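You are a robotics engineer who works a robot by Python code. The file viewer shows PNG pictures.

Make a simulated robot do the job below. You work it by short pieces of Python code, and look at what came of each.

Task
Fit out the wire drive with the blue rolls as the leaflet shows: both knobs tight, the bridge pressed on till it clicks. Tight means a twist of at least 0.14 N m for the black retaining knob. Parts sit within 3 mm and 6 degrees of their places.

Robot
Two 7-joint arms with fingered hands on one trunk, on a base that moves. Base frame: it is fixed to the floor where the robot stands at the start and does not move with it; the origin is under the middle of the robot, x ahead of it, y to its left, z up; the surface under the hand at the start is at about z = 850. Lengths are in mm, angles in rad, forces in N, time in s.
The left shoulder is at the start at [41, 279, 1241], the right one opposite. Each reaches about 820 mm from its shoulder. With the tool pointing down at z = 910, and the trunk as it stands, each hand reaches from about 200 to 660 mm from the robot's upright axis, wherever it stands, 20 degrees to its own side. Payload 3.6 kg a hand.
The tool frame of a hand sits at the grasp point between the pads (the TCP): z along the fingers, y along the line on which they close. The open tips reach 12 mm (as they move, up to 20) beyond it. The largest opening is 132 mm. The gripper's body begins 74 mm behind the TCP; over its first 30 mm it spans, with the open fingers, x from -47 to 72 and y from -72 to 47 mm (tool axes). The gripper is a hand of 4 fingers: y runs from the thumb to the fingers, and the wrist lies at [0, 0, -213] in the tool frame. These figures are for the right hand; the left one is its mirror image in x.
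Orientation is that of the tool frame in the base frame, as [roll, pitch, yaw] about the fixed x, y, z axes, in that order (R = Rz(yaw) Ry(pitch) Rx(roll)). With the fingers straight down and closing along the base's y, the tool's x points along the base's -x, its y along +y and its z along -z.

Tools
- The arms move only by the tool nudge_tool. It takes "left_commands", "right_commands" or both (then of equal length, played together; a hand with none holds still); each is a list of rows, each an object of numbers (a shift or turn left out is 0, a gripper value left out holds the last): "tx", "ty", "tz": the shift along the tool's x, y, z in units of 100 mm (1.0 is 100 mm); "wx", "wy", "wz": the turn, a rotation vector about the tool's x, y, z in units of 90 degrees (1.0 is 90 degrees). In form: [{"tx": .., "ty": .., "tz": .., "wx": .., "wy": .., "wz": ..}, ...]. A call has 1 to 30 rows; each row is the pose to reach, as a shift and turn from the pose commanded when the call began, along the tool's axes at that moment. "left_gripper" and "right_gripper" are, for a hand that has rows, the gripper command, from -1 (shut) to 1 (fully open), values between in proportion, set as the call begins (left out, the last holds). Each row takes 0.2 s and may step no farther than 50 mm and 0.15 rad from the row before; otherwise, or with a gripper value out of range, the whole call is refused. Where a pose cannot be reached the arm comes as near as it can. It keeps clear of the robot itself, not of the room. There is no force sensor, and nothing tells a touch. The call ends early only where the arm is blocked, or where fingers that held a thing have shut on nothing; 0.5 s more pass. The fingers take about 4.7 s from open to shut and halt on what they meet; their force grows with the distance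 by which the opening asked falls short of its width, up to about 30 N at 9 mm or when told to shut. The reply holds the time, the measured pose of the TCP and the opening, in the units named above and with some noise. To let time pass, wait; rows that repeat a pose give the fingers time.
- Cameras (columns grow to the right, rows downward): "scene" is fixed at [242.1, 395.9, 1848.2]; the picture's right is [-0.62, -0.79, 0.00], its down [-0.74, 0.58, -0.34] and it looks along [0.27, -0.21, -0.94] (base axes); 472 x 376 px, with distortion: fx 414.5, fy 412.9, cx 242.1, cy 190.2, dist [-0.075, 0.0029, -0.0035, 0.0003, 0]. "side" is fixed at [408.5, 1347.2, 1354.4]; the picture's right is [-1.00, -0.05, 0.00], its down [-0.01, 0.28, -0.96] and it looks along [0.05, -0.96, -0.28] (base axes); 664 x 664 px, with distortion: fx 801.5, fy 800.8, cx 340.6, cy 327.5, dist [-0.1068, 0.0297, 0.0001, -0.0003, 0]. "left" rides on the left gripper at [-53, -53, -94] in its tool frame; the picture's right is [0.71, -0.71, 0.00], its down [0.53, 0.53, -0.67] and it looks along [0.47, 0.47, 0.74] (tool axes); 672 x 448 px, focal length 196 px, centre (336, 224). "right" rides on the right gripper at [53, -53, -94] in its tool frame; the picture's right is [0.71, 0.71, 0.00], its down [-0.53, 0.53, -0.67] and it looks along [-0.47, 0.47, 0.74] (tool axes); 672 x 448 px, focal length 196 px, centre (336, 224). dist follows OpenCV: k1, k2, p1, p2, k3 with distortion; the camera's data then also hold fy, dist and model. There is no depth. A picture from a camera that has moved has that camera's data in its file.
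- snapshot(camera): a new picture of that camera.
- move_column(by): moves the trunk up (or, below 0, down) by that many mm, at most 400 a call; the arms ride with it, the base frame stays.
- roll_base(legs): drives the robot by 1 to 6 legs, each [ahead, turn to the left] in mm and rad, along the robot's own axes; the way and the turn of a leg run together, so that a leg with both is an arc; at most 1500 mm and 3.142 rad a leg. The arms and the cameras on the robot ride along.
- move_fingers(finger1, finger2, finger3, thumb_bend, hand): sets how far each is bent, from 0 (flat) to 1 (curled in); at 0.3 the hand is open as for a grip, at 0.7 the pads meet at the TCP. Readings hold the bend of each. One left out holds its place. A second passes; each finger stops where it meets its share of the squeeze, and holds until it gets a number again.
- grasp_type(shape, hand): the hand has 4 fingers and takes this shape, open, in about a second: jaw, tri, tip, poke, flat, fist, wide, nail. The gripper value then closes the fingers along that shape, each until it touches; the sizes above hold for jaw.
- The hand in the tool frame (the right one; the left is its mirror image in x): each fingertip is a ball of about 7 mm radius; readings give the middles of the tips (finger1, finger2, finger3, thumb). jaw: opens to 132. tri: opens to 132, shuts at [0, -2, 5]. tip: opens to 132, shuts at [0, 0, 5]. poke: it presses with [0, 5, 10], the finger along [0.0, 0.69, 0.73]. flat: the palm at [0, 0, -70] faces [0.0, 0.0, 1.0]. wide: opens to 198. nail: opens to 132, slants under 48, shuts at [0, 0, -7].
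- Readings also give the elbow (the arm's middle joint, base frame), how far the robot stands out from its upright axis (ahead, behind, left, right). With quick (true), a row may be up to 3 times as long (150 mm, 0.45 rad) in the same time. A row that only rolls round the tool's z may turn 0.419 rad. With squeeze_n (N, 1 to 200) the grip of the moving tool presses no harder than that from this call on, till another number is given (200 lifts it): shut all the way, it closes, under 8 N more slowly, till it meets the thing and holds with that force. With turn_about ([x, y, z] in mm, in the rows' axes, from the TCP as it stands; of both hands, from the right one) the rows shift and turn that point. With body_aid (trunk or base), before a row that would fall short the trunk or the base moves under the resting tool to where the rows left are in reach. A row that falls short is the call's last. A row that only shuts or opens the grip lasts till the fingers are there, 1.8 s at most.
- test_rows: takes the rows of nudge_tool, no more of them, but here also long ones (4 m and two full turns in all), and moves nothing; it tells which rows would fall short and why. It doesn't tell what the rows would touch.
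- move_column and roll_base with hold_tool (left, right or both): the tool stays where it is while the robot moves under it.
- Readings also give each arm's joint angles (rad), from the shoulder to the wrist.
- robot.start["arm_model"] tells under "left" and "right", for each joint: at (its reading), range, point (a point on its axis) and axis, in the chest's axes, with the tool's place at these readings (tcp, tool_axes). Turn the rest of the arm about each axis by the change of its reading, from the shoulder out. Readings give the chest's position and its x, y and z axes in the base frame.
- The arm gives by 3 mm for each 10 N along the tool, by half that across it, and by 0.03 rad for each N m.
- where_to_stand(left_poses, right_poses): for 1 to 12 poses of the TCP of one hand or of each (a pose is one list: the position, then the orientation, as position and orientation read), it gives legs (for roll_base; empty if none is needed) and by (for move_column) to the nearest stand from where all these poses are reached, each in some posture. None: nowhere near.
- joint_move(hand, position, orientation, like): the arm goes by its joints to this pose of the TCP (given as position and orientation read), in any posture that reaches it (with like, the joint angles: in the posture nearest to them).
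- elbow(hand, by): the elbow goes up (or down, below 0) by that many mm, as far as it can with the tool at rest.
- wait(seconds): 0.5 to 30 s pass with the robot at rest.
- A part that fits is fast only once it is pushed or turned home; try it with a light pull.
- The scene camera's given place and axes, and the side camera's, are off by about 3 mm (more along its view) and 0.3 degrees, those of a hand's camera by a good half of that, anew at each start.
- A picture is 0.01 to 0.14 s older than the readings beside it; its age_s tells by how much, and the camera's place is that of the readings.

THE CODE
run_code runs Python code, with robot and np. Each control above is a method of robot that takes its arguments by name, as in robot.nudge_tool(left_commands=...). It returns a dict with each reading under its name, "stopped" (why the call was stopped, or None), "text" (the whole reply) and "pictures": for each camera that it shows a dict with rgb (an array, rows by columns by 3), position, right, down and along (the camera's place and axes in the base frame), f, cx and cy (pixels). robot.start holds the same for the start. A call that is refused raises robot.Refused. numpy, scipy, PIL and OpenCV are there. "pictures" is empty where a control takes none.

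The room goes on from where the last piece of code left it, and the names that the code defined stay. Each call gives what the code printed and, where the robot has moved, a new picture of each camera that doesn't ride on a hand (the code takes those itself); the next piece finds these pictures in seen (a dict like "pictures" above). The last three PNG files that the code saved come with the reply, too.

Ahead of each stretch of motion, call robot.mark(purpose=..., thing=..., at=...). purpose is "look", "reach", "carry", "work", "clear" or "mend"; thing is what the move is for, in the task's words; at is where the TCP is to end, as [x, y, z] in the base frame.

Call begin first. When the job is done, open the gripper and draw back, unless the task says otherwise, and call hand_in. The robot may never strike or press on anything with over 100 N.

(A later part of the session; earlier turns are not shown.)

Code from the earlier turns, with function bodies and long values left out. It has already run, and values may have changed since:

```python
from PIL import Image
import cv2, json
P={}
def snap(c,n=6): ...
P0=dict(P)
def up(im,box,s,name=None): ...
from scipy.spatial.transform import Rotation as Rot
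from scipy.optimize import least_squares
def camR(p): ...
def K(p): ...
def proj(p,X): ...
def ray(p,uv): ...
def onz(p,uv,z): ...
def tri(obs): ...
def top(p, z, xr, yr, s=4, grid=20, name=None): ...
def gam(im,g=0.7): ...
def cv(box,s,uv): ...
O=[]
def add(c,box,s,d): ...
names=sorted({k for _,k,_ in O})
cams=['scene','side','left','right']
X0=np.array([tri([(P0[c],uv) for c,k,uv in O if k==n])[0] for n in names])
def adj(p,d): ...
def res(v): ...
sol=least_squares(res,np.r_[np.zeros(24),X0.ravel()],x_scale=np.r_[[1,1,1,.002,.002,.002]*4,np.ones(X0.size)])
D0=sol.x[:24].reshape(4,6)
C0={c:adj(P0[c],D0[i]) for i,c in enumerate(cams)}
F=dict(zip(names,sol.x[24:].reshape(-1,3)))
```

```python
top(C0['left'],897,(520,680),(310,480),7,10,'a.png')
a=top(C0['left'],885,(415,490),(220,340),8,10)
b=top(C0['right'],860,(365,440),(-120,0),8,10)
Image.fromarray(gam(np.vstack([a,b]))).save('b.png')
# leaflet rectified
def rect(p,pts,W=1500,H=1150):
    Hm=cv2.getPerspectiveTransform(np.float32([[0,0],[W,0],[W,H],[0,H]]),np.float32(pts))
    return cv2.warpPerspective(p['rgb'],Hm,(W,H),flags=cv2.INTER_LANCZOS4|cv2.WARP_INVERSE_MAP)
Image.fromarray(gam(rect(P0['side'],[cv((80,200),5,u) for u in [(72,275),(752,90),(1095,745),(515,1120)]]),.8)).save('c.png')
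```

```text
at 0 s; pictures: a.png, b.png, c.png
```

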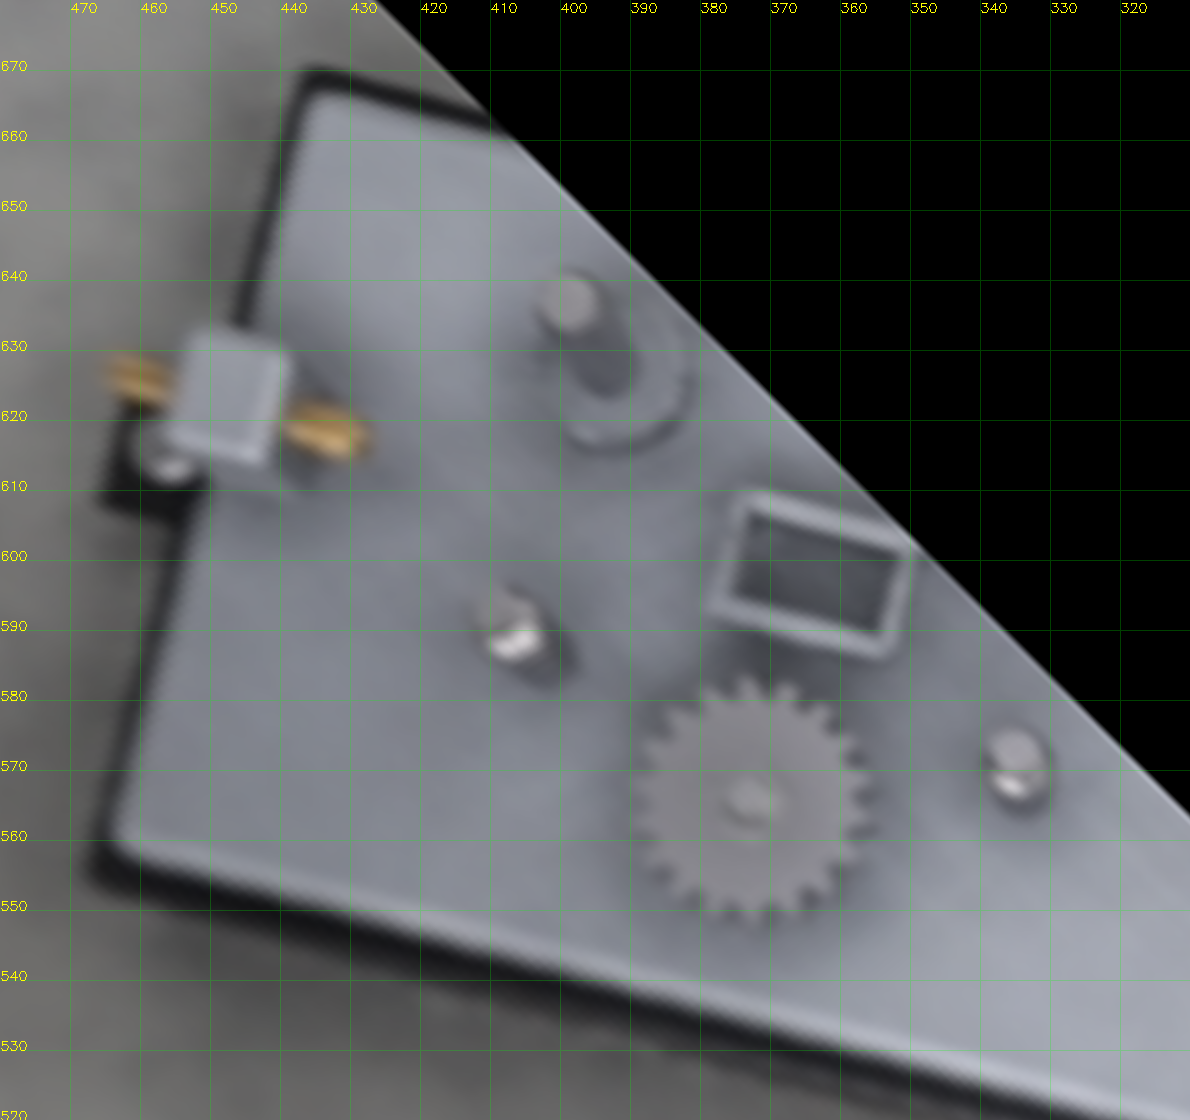

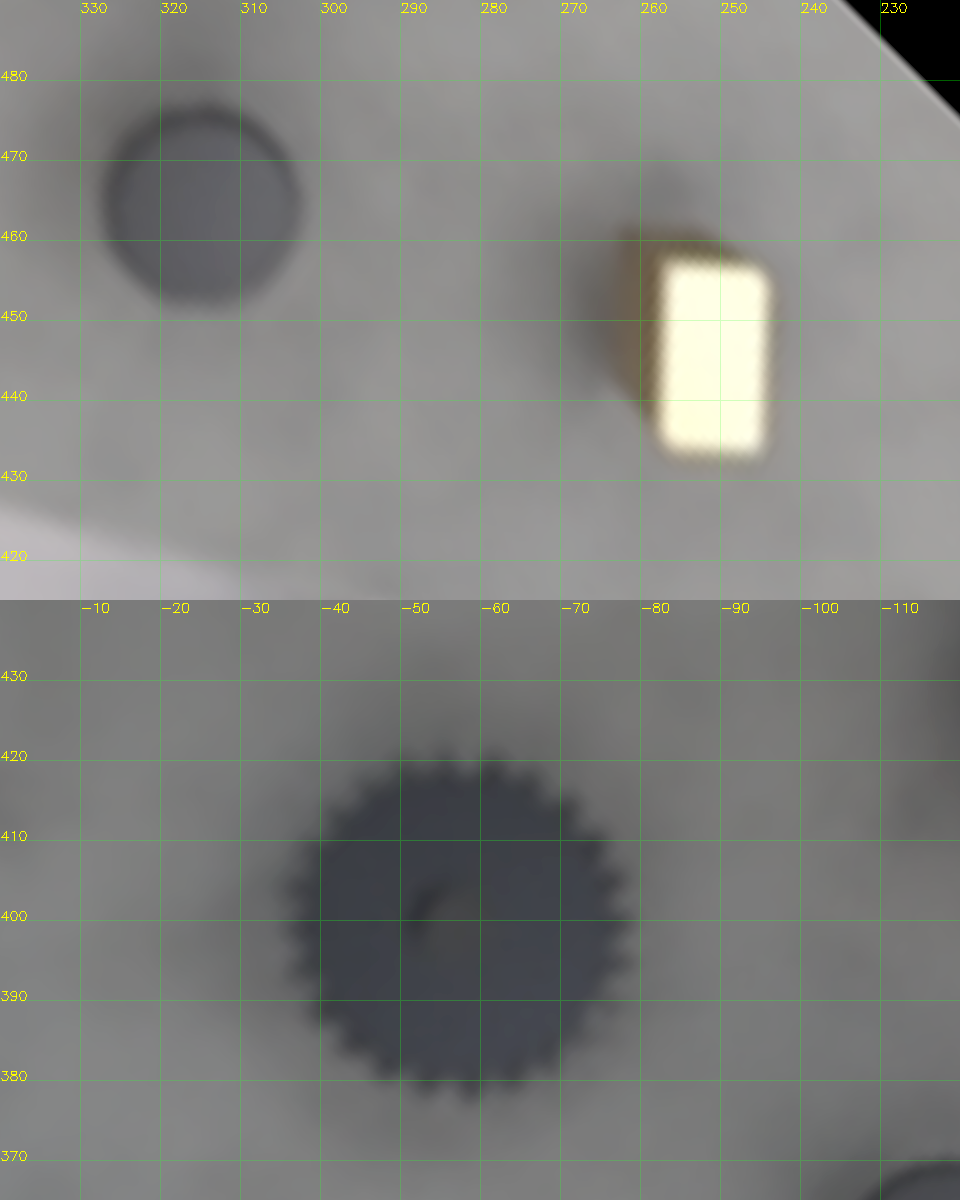

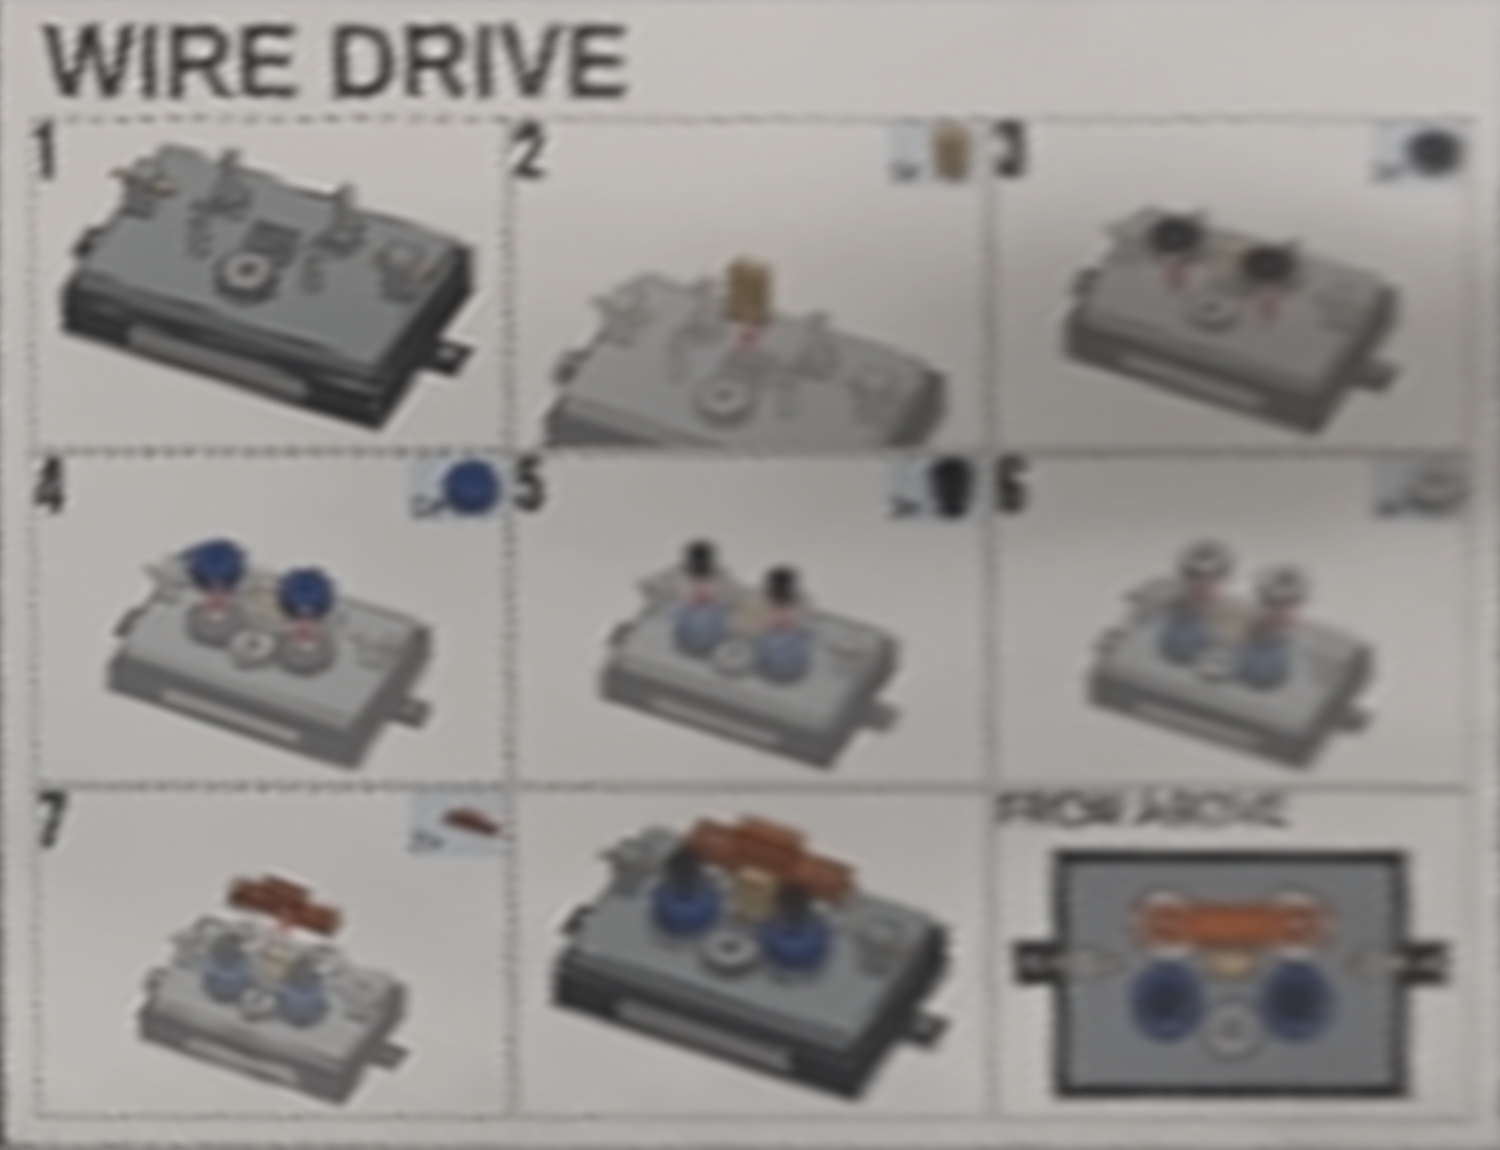

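```python
up(gam(P['scene']['rgb']),(250,140,472,376),5,'a.png')
print('leg foot',onz(C0['scene'],cv((160,100),6,(945,875)),0), 'green',onz(C0['scene'],cv((160,100),6,(1200,760)),0))
es=tri([(C0['scene'],(343,276)),(C0['side'],(486,655)),(C0['right'],cv((220,10),5,(838,22)))]);print('estop',es)
for uv in [(352,245),(303,290),(277,305)]: print(onz(C0['scene'],uv,es[0][2]-25))
def ori(yaw): return [np.pi,0,float((yaw+np.pi)%(2*np.pi)-np.pi)]
poses=[[*F[n][:2],868,*ori(np.pi)] for n in ['guide','gear2','blue2','knob2','steel2']]+[[*F['BL'][:2],980,*ori(np.pi)],[*F['BL'][:2],910,*ori(np.pi)],[*F['blue2'][:2],970,*ori(np.pi)],[*F['steel2'][:2],950,*ori(np.pi)]]
poses=[[float(x) for x in p] for p in poses]
print(robot.where_to_stand(left_poses=poses)['text'])
# leaflet corners
print(tri([(C0['scene'],cv((155,0),7,(58,192))),(C0['side'],cv((80,200),5,(72,275)))]))
print(tri([(C0['scene'],cv((155,0),7,(1282,-50))),(C0['side'],cv((80,200),5,(752,90)))]))
print(onz(C0['side'],cv((80,200),5,(1095,745)),853))
```

```text
leg foot [ 339.39 -119.39    0.  ] green [ 284.13 -334.3     0.  ]
estop (array([175.31, -48.84, 239.2 ]), [array([-0.9, -0. ]), array([ 0.7, -0.4]), array([-0.1, -1. ])])
[ 241.36 -171.64  214.2 ]
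[229.07 100.49 214.2 ]
[247.84 216.15 214.2 ]
legs: [[75.0, 0.0], [0.0, -0.524]]
by: 0.0
(array([ 859.73,  131.79, 1115.44]), [array([-0.1, -0.1]), array([0.2, 0.1])])
(array([ 704.77, -247.67, 1114.29]), [array([-2. , -2.9]), array([3.7, 1.8])])
[ 574.11 -214.42  853.  ]
at 0 s; pictures: scene, side, a.png
```

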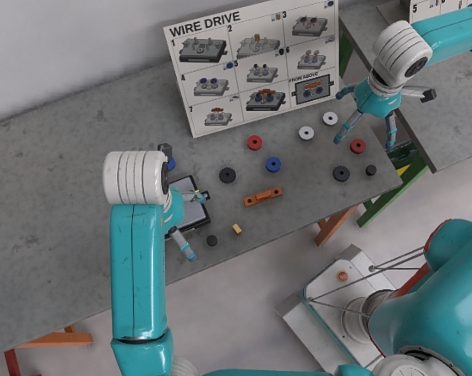

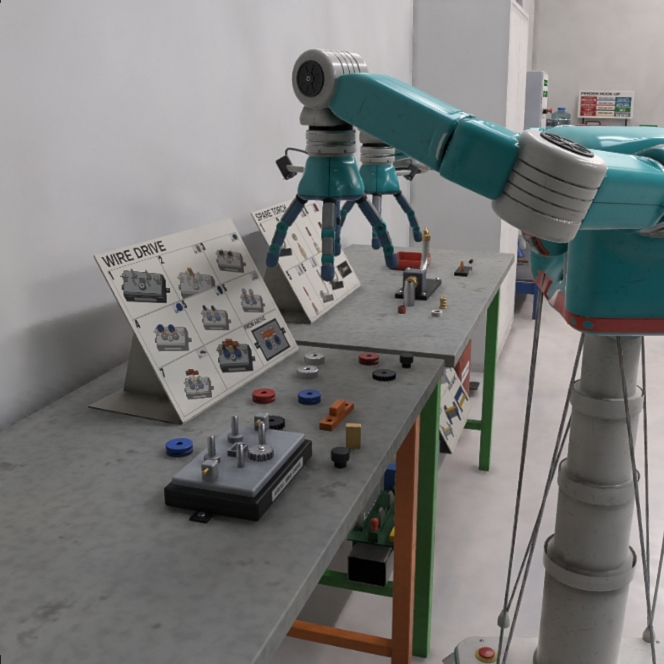

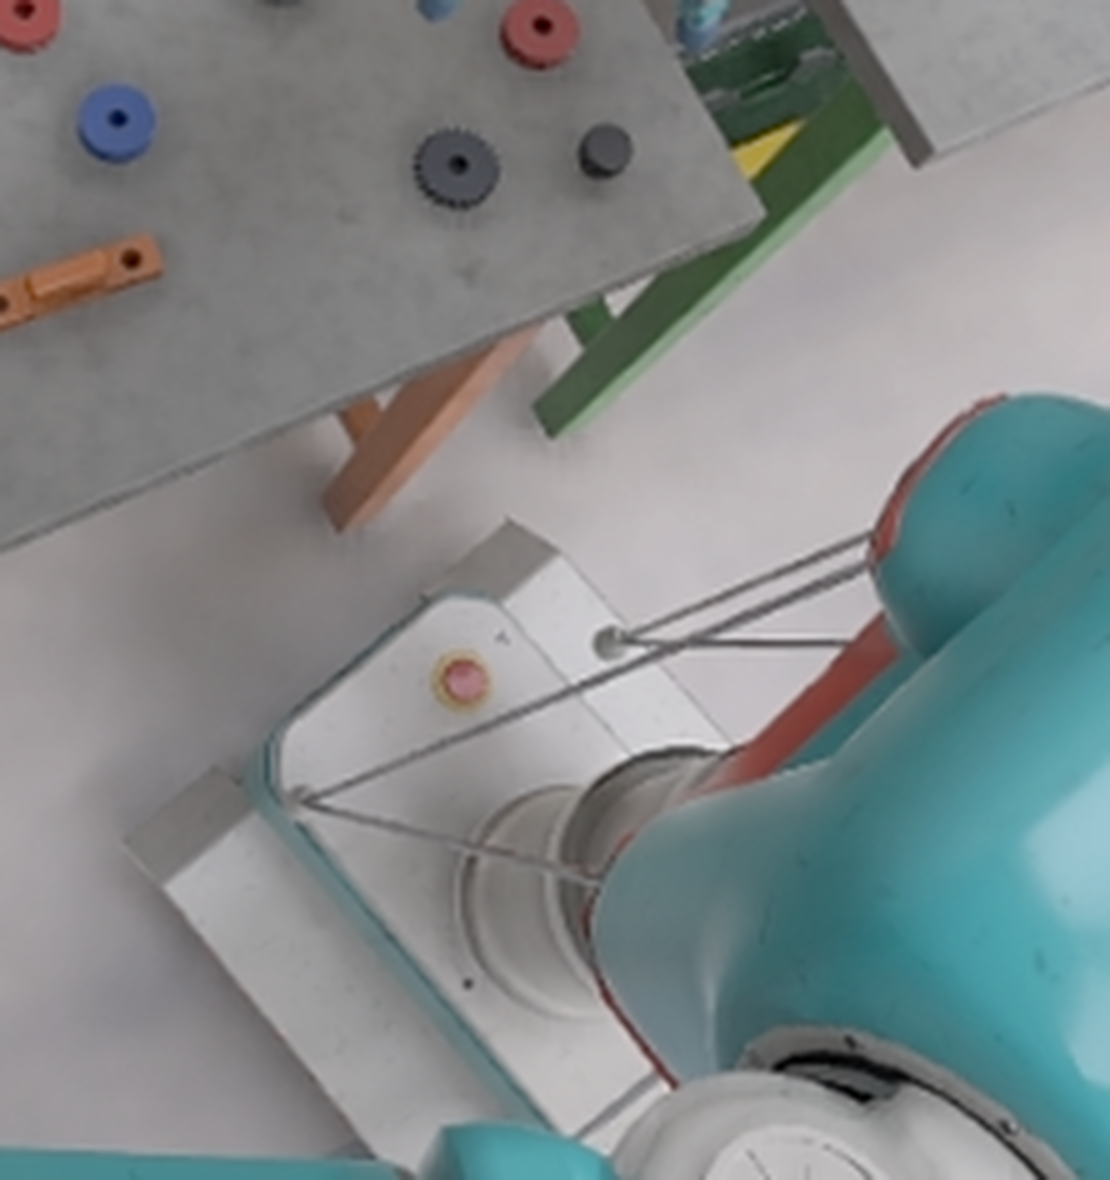

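```python
AM=robot.start['arm_model']['left']
def fk(q):
    T=np.eye(4); pts=[]
    for i in range(7):
        a=np.array(AM['axis'][i]);a/=np.linalg.norm(a);p=np.array(AM['point'][i])
        pts.append(T[:3,:3]@p+T[:3,3])
        R=Rot.from_rotvec(a*(q[i]-AM['at'][i])).as_matrix(); M=np.eye(4);M[:3,:3]=R;M[:3,3]=p-R@p; T=T@M
    return T[:3,:3]@np.array(AM['tcp'])+T[:3,3], T[:3,:3]@np.array(AM['tool_axes']).T, np.array(pts)
def Rpsi(psi): return Rot.from_euler('xyz',[np.pi,0,np.pi+np.radians(psi)]).as_matrix()
lo,hi=np.array(AM['range']).T
def ik(pos,psi,chest,Rc,q0):
    def r(q):
        p,R,_=fk(q); return np.r_[(Rc@p+chest-pos),200*Rot.from_matrix((Rc@R).T@Rpsi(psi)).as_rotvec(),1.0*(q-q0)[:6]]
    l=lo.copy();h=hi.copy();l[6]=-9;h[6]=9
    s=least_squares(r,np.clip(q0,l+1e-3,h-1e-3),bounds=(l,h)); return s.x,np.linalg.norm(s.fun[:6]),Rc@fk(s.x)[2][3]+chest
for a,h in [(40,-.45),(40,-.6)]:
    ch=np.array([4+a*np.cos(h/2),a*np.sin(h/2),1227]);Rc=Rot.from_euler('z',h).as_matrix()
    print(a,h)
    for n,z in [('guide',885),('gear1',868),('gear2',868),('gear2',970),('blue2',868),('knob2',875),('knob2',970),('steel2',868),('BL',915),('FL',930),('FR',930),('FR',990)]:
        q,e,el=ik(np.r_[F[n][:2],z],0,ch,Rc,np.array(AM['at'])); print(' ',n,z,q,round(e,1),el.round())
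r=robot.snapshot(camera='left');print(r.keys(),r['text'])
```

```text
40 -0.45
  guide 885 [ 0.5   1.66 -1.1   2.34 -1.95  1.05 -0.18] 0.0 [ 374.  486. 1251.]
  gear1 868 [ 0.65  1.24 -0.94  1.81 -1.86  1.33 -0.44] 0.0 [ 434.  417. 1158.]
  gear2 868 [ 0.94  0.6  -1.24  1.96 -2.07  1.58  0.35] 0.0 [ 474.  222. 1092.]
  gear2 970 [ 1.1   0.66 -1.1   2.09 -1.83  1.72  0.44] 0.0 [ 497.  213. 1146.]
  blue2 868 [ 0.72  1.19 -0.89  1.18 -1.72  1.32 -1.03] 0.0 [ 448.  398. 1158.]
  knob2 875 [ 1.04  0.4  -1.29  1.84 -2.05  1.6   0.47] 0.0 [ 464.  150. 1093.]
  knob2 970 [ 1.2   0.44 -1.16  1.96 -1.84  1.72  0.56] 0.0 [ 484.  139. 1147.]
  steel2 868 [ 1.12  0.4  -1.16  1.23 -1.96  1.47 -0.12] 0.0 [ 474.  140. 1120.]
  BL 915 [ 0.55  1.65 -0.99  1.52 -1.43  1.11 -1.12] 0.0 [ 381.  481. 1251.]
  FL 930 [ 0.62  1.81 -1.17  1.71 -1.36  0.99 -1.09] 0.0 [ 357.  491. 1295.]
  FR 930 [ 0.63  1.76 -1.1   1.89 -1.5   1.05 -0.81] 0.0 [ 367.  486. 1285.]
  FR 990 [ 0.78  1.87 -1.12  1.93 -1.4   1.15 -0.84] 0.0 [ 351.  489. 1316.]
40 -0.6
  guide 885 [ 0.51  1.89 -1.36  2.44 -2.06  0.8  -0.05] 0.0 [ 409.  446. 1309.]
  gear1 868 [ 0.51  1.51 -0.98  1.95 -1.79  1.13 -0.36] 0.0 [ 462.  409. 1210.]
  gear2 868 [ 0.85  0.77 -1.2   2.12 -2.09  1.58  0.47] 0.0 [ 508.  211. 1094.]
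  gear2 970 [ 1.02  0.83 -1.05  2.25 -1.82  1.72  0.57] 0.0 [ 530.  198. 1147.]
  blue2 868 [ 0.5   1.45 -0.89  1.35 -1.55  1.15 -0.98] 0.0 [ 465.  403. 1197.]
  knob2 875 [ 0.96  0.55 -1.27  2.   -2.07  1.61  0.6 ] 0.0 [ 499.  134. 1091.]
  knob2 970 [ 1.13  0.59 -1.13  2.12 -1.84  1.74  0.69] 0.0 [ 518.  118. 1143.]
  steel2 868 [ 1.01  0.63 -1.12  1.48 -1.96  1.49  0.02] 0.0 [ 514.  146. 1115.]
  BL 915 [ 0.6   1.9  -1.36  1.62 -1.18  0.84 -1.22] 0.0 [ 410.  444. 1312.]
  FL 930 [ 0.72  2.03 -1.54  1.79 -1.19  0.77 -1.2 ] 0.0 [ 382.  452. 1342.]
  FR 930 [ 0.72  2.01 -1.44  1.99 -1.4   0.81 -0.86] 0.0 [ 389.  449. 1338.]
  FR 990 [ 0.9   2.13 -1.46  2.03 -1.32  0.97 -0.92] 0.0 [ 358.  457. 1360.]
dict_keys(['stopped', 'text', 'taken', 'pictures']) taken
at 0 s; pictures: none, as the robot has not moved
```

```python
import time
s42,c42=np.sin(np.radians(42)),np.cos(np.radians(42)); h2=np.sqrt(.5)
RM=np.array([[h2,-h2,0],[h2*c42,h2*c42,-s42],[h2*s42,h2*s42,c42]]) # rows: camera axes in tool
TM=np.array([-53.03,-53.03,-94.])
def toolpose(p):
    R=camR(p).T@RM
    return p['position']-R@TM,R
t=time.time()
L=[robot.snapshot(camera='left')['pictures']['left'] for i in range(10)]
print(time.time()-t)
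for p in L:
    x,R=toolpose(p); print(p['position'],x,Rot.from_matrix(R@Rpsi(0).T).as_rotvec()*57.3)
print(np.abs(L[0]['rgb'].astype(float)-L[1]['rgb']).mean())
```

```text
3.348512649536133
[ 521.1  327.9 1255.1] [ 468.02  380.78 1161.05] [-0.09  0.03  0.01]
[ 521.1  327.9 1255.1] [ 468.02  380.78 1161.05] [-0.09  0.03  0.01]
[ 521.1  327.9 1255.1] [ 468.02  380.78 1161.05] [-0.09  0.03  0.01]
[ 521.1  327.9 1255.1] [ 468.02  380.78 1161.05] [-0.09  0.03  0.01]
[ 521.1  327.9 1255.1] [ 468.02  380.78 1161.05] [-0.09  0.03  0.01]
[ 521.1  327.9 1255.1] [ 468.02  380.78 1161.05] [-0.09  0.03  0.01]
[ 521.1  327.9 1255.1] [ 468.02  380.78 1161.05] [-0.09  0.03  0.01]
[ 521.1  327.9 1255.1] [ 468.02  380.78 1161.05] [-0.09  0.03  0.01]
[ 521.1  327.9 1255.1] [ 468.02  380.78 1161.05] [-0.09  0.03  0.01]
[ 521.1  327.9 1255.1] [ 468.02  380.78 1161.05] [-0.09  0.03  0.01]
5.193111359126984
at 0 s; pictures: none, as the robot has not moved
```

```python
last=robot.start; LOG=[last]
def meas(r=None):
    r=r or last
    return np.array(r['left_position'],float),Rot.from_euler('xyz',r['left_orientation']).as_matrix()
def psi_of(R): return np.degrees(np.arctan2(-R[1,0],-R[0,0]))
CMD=list(meas()); PSI=0.
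def show(r):
    p,R=meas(r); ps=psi_of(R)
    print('t',r['time_s'],'stop',r['stopped'],'pos',p,'psi %.2f'%ps,'tilt',np.degrees(R[:2,2]),'w',r['left_width'],'bend',r['left_bend'])
    print('   tips',r['left_fingertips'],'q',r['left_joint angles'])
def plan(wps,v=40,w=8,acc=14):
    # wps: list of (x,y,z,psi); smooth path from the commanded pose, corners rounded
    pts=np.array([[*CMD[0],PSI]]+[list(q) for q in wps],float)
    sc=np.array([1,1,1,v/w]); q=pts*sc; path=[q[0]]
    for i in range(1,len(q)-1):
        a,b,c=q[i-1],q[i],q[i+1]; la,lb=np.linalg.norm(b-a),np.linalg.norm(c-b); rr=min(la*.45,lb*.45,30)
        for t in np.linspace(0,1,9): path.append((1-t)**2*(b+(a-b)/la*rr)+2*t*(1-t)*b+t*t*(b+(c-b)/lb*rr))
    path=np.array(path+[q[-1]]); s=np.r_[0,np.cumsum(np.linalg.norm(np.diff(path,axis=0),axis=1))]
    n=1
    while True:
        st=np.array([min(v,acc*(i+.7),acc*(n-i-.3)) for i in range(n)])
        if st.sum()>=s[-1]: break
        n+=1
    ss=np.cumsum(st)/st.sum()*s[-1]
    return np.stack([np.interp(ss,s,path[:,k]) for k in range(4)],1)/sc
def torows(pl):
    p0,R0=CMD; rows=[]; prev=np.zeros(3)
    for q in pl:
        t=R0.T@(q[:3]-p0)/100
        rv=Rot.from_matrix(R0.T@Rpsi(q[3])).as_rotvec()
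        n=np.linalg.norm(rv)
        if n>1e-6:
            alt=rv*(1-2*np.pi/n)
            if np.linalg.norm(alt-prev)<np.linalg.norm(rv-prev): rv=alt
        prev=rv; rv=rv/(np.pi/2)
        rows.append({k:float(x) for k,x in zip(['tx','ty','tz','wx','wy','wz'],[*t,*rv])})
    return rows
def run(pl,open=None,sq=None,test=False):
    global last,CMD,PSI
    kw=dict(left_commands=torows(pl))
    if test: print(len(pl),robot.test_rows(**kw)['text']); return
    if open is not None: kw['left_gripper']=float(np.clip(open/66-1,-1,1))
    if sq is not None: kw['squeeze_n']=sq
    r=robot.nudge_tool(**kw); last=r; LOG.append(r)
    CMD=[np.array(pl[-1][:3],float),Rpsi(pl[-1][3])]; PSI=float(pl[-1][3])
    show(r)
    if r['stopped']: print(r['text']); sync(); raise RuntimeError('stopped')
    return r
def go(wps,open=None,sq=None,test=False,hold=0,**k):
    pl=plan(wps,**k)
    return run(np.vstack([pl]+[pl[-1:]]*hold),open,sq,test)
def sync():
    global CMD,PSI
    CMD=list(meas()); PSI+=(psi_of(CMD[1])-PSI+180)%360-180
def grip(open,sq=None,n=1):
    global last
    kw=dict(left_commands=[{'tx':0.}]*n,left_gripper=float(np.clip(open/66-1,-1,1)))
    if sq is not None: kw['squeeze_n']=sq
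    r=robot.nudge_tool(**kw); last=r; LOG.append(r); show(r); return r
V={}
def look(name,n=5,cams=('left','side')):
    d={c:snap(c,n) for c in cams}
    if 'left' in d: d['left']['cx']=335.5;d['left']['cy']=223.5
    d['r']=last; V[name]=d; return d
V['start']=dict(P0,r=robot.start)
robot.mark(purpose='reach',thing='brass wire guide',at=[445,251,890])
r=go([(445.3,250.8,935,-1.5)],open=42)
print(r['pictures'].keys())
r=robot.roll_base(legs=[[-30,-0.62]],hold_tool='left'); last=r; LOG.append(r); print(r['text'])
d=look('g0')
up(d['left']['rgb'],(0,0,672,448),2,'a.png'); up(d['side']['rgb'],(280,290,430,480),6,'b.png');
```

```text
t 3.0 stop None pos [445.  248.6 936.5] psi -1.41 tilt [-0.06 -0.2 ] w 42.5 bend [0.58, 0.58, 0.57, 0.57]
   tips [[-26.7, -0.7, 5.3], [-0.7, 26.7, 5.2], [28.2, -0.2, 5.3], [-0.8, -28.6, 4.4]] q [1.052, 0.974, -1.108, 1.819, -1.784, 1.513, -0.572]
dict_keys([])
time_s: 8.9
left_position: [436.3, 261.5, 936.8]
left_orientation: [3.14, 0.002, 3.134]
left_width: 42.5
left_shape: jaw
left_bend: [0.58, 0.58, 0.57, 0.57]
left_fingertips: [[-26.7, -0.7, 5.3], [-0.7, 26.7, 5.2], [28.2, -0.2, 5.3], [-0.8, -28.6, 4.4]]
left_joint angles: [0.52, 1.897, -1.038, 2.391, -1.731, 0.983, -0.206]
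left_elbow: [363.8, 489.7, 1313.8]
right_position: [278.5, -269.9, 1116.5]
right_orientation: [-3.139, 0.002, 2.537]
right_width: 131.7
right_shape: jaw
right_bend: [0.3, 0.3, 0.3, 0.3]
right_fingertips: [[71.4, -0.5, 4.8], [0.0, 72.1, 4.9], [-72.3, 0.6, 5.1], [-0.3, -73.4, 5.0]]
right_joint angles: [1.459, 0.628, -0.956, 1.766, 1.613, -1.862, -0.143]
right_elbow: [67.4, -453.6, 1247.4]
trunk travel left (down, up): [-503.0, 172.0]
robot x, y, heading: [-12.4, 35.6, -0.604]
stands out: [495.0, 256.0, 657.0, 421.0]
chest position: [-11.8, 35.2, 1226.4]
chest axes: [[0.8247, -0.5655, -0.0099], [0.5655, 0.8247, 0.0], [0.0081, -0.0056, 1.0]]
at 9 s; pictures: scene, side, a.png, b.png
```

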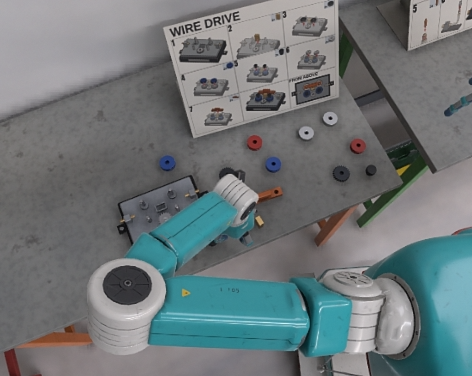

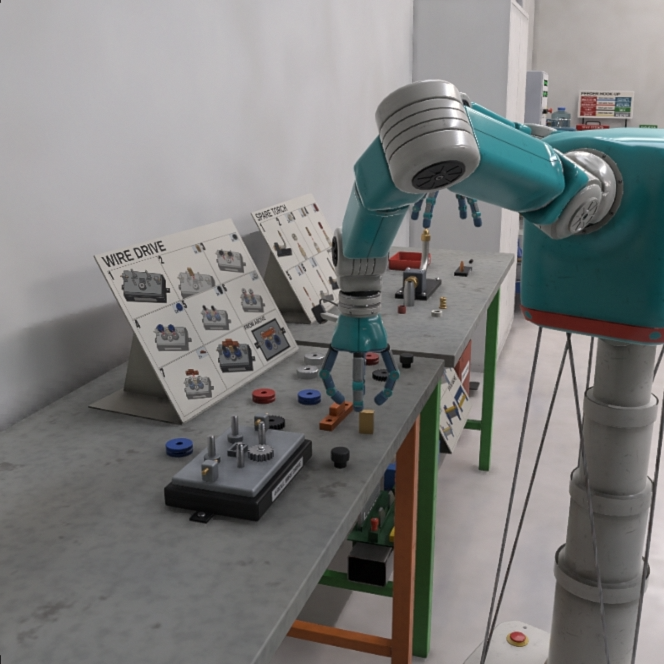

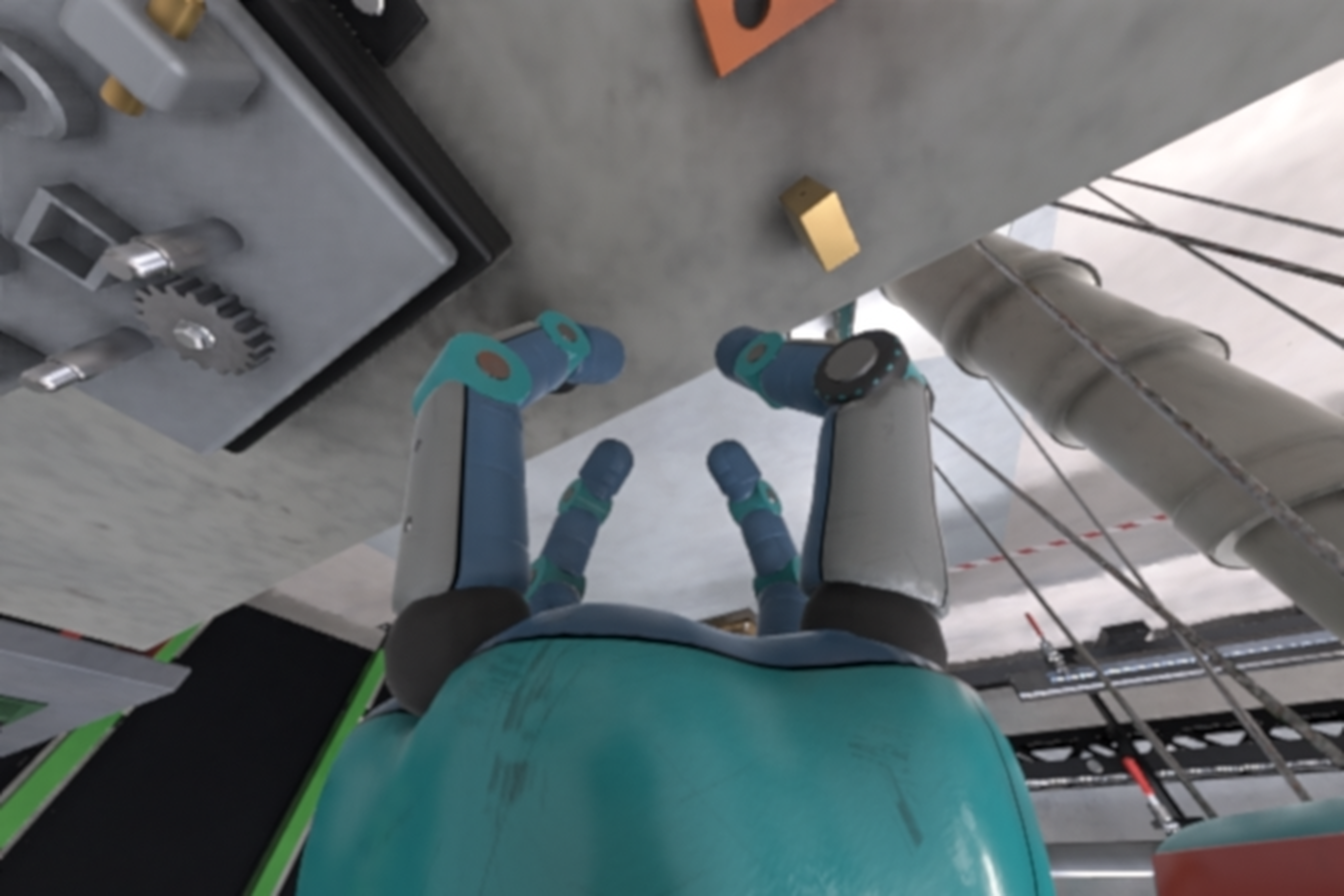

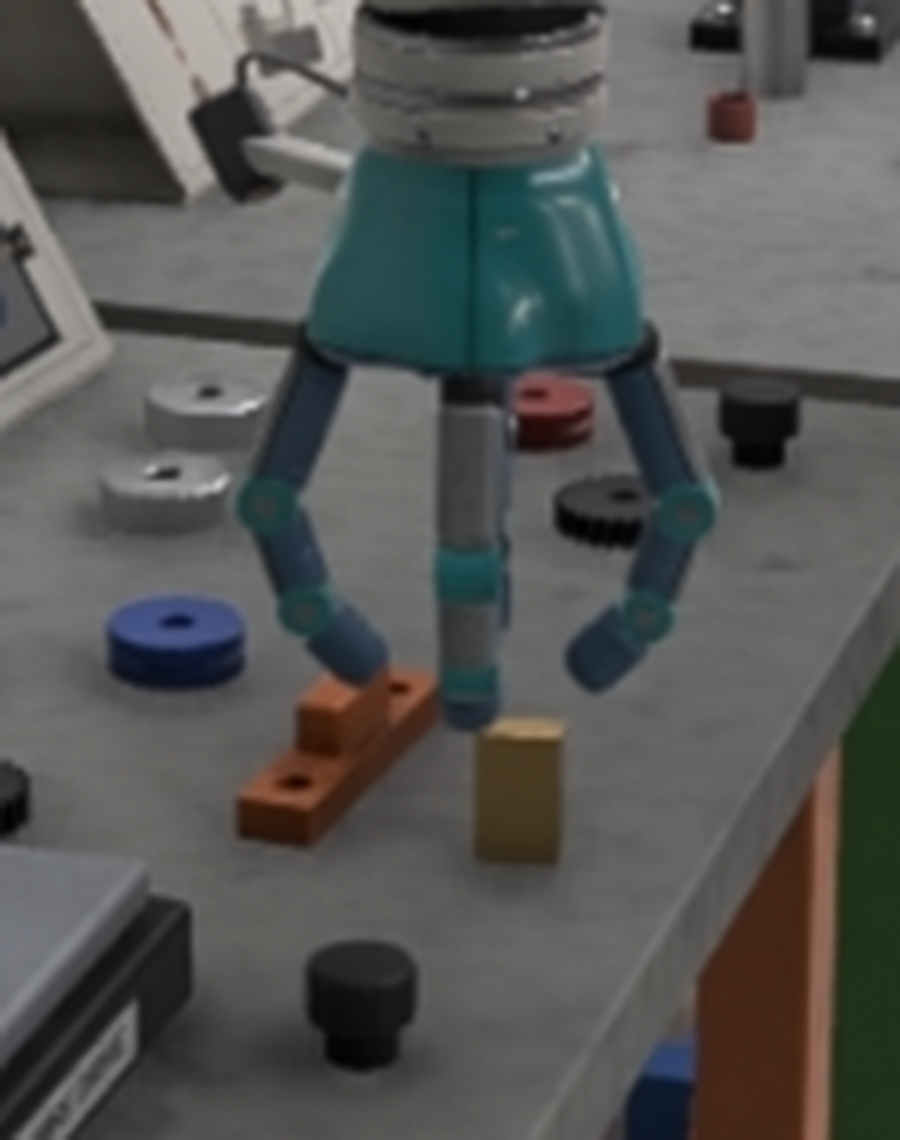

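```python
sync()
d['scene']=snap('scene',8)
def fix(p,c): return adj(p,D0[cams.index(c)])
top(fix(d['scene'],'scene'),862,(330,730),(-170,480),2,50,'a.png')
a=top(d['left'],885,(395,470),(160,280),8,10)
b=top(fix(d['side'],'side'),885,(395,470),(160,280),8,10)
Image.fromarray(np.vstack([a,b])).save('b.png')
top(d['left'],897,(500,640),(280,440),7,10,'c.png')
p,R=meas(); print(R.T@(d['left']['position']-p), Rot.from_matrix(R.T@toolpose(d['left'])[1]).as_rotvec()*57.3)
```

```text
[-53.39 -52.55 -92.18] [ 0.09 -0.03  0.02]
at 9 s; pictures: a.png, b.png, c.png
```

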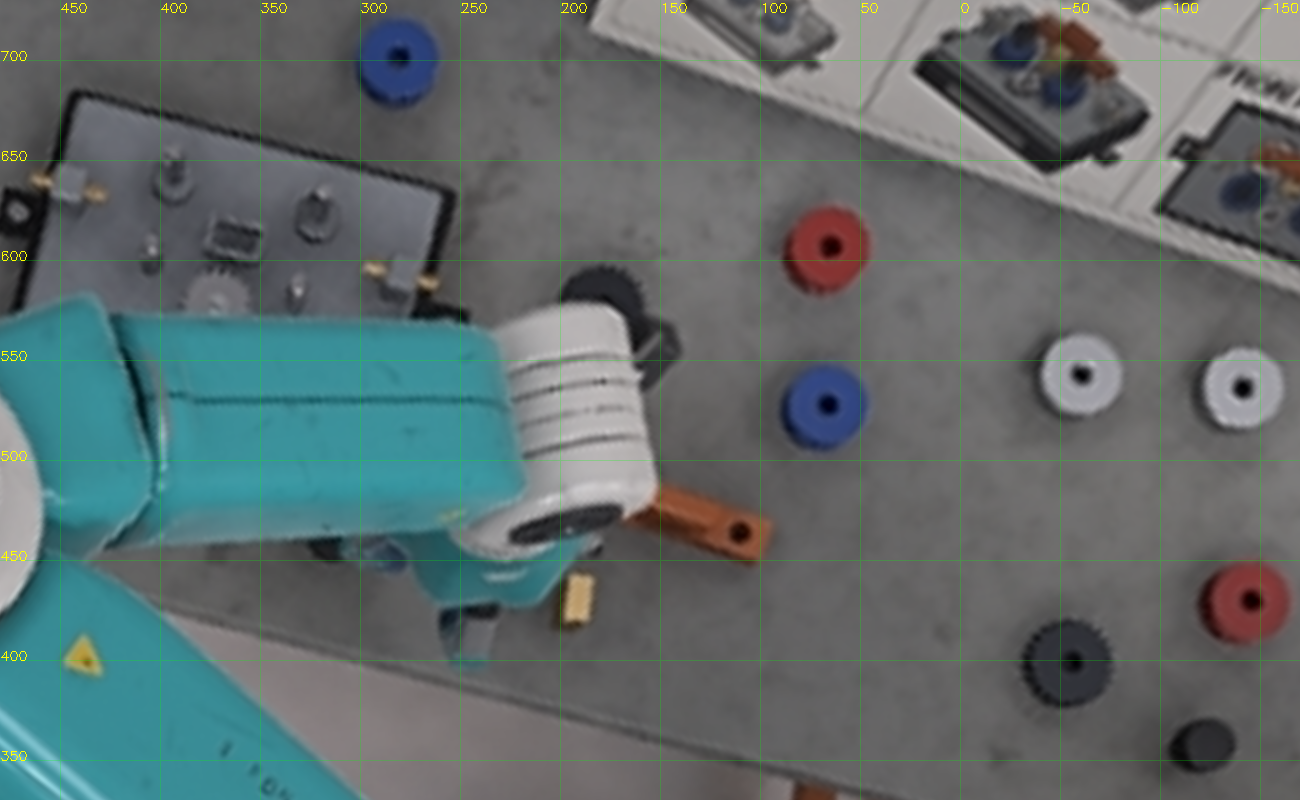

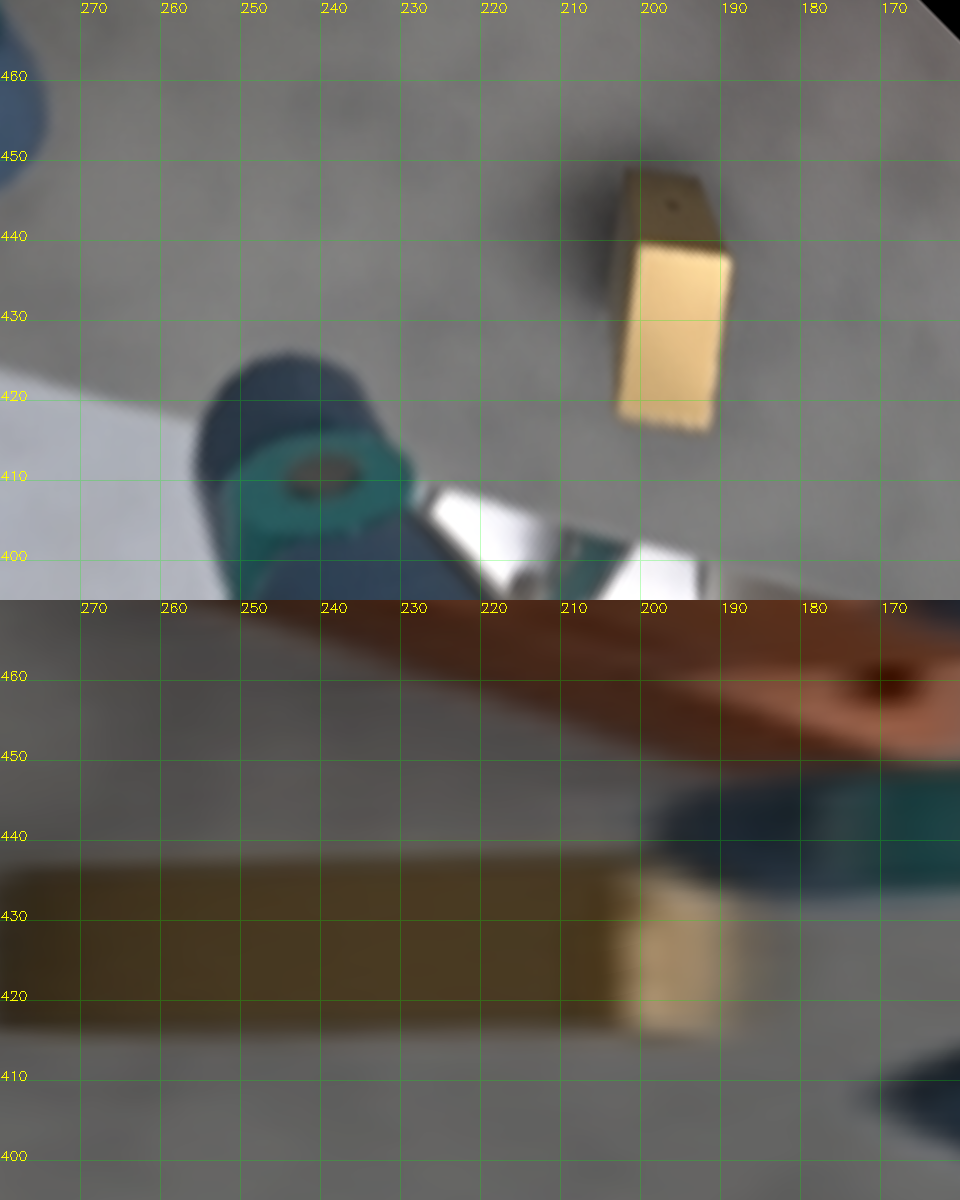

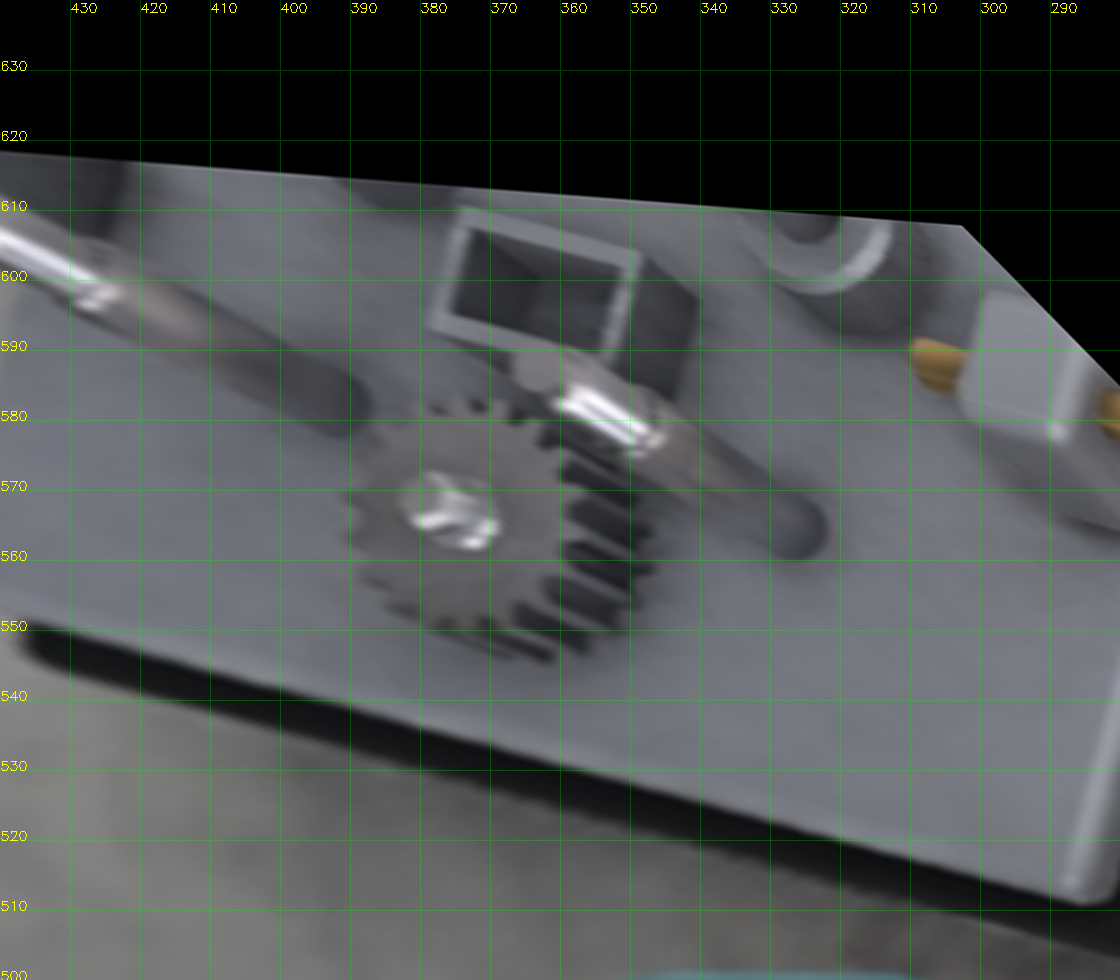

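```python
robot.mark(purpose='reach',thing='brass wire guide',at=[428,196,882])
go([(427.8,195.5,908,-6.2)])
d=look('g1')
up(d['left']['rgb'],(0,0,672,448),2,'a.png')
top(d['left'],884,(400,460),(165,225),14,5,'b.png')
p,R=meas(); print(R.T@(d['left']['position']-p), Rot.from_matrix(R.T@toolpose(d['left'])[1]).as_rotvec()*57.3)
```

```text
t 10.5 stop None pos [427.  195.8 909. ] psi -6.16 tilt [0.06 0.03] w 42.5 bend [0.58, 0.58, 0.57, 0.57]
   tips [[-26.7, -0.7, 5.3], [-0.7, 26.7, 5.2], [28.2, -0.2, 5.3], [-0.8, -28.6, 4.4]] q [0.585, 1.59, -1.021, 2.367, -1.88, 1.201, -0.084]
[-55.25 -52.43 -93.88] [-0.11  0.07  0.03]
at 10 s; pictures: scene, side, a.png, b.png
```

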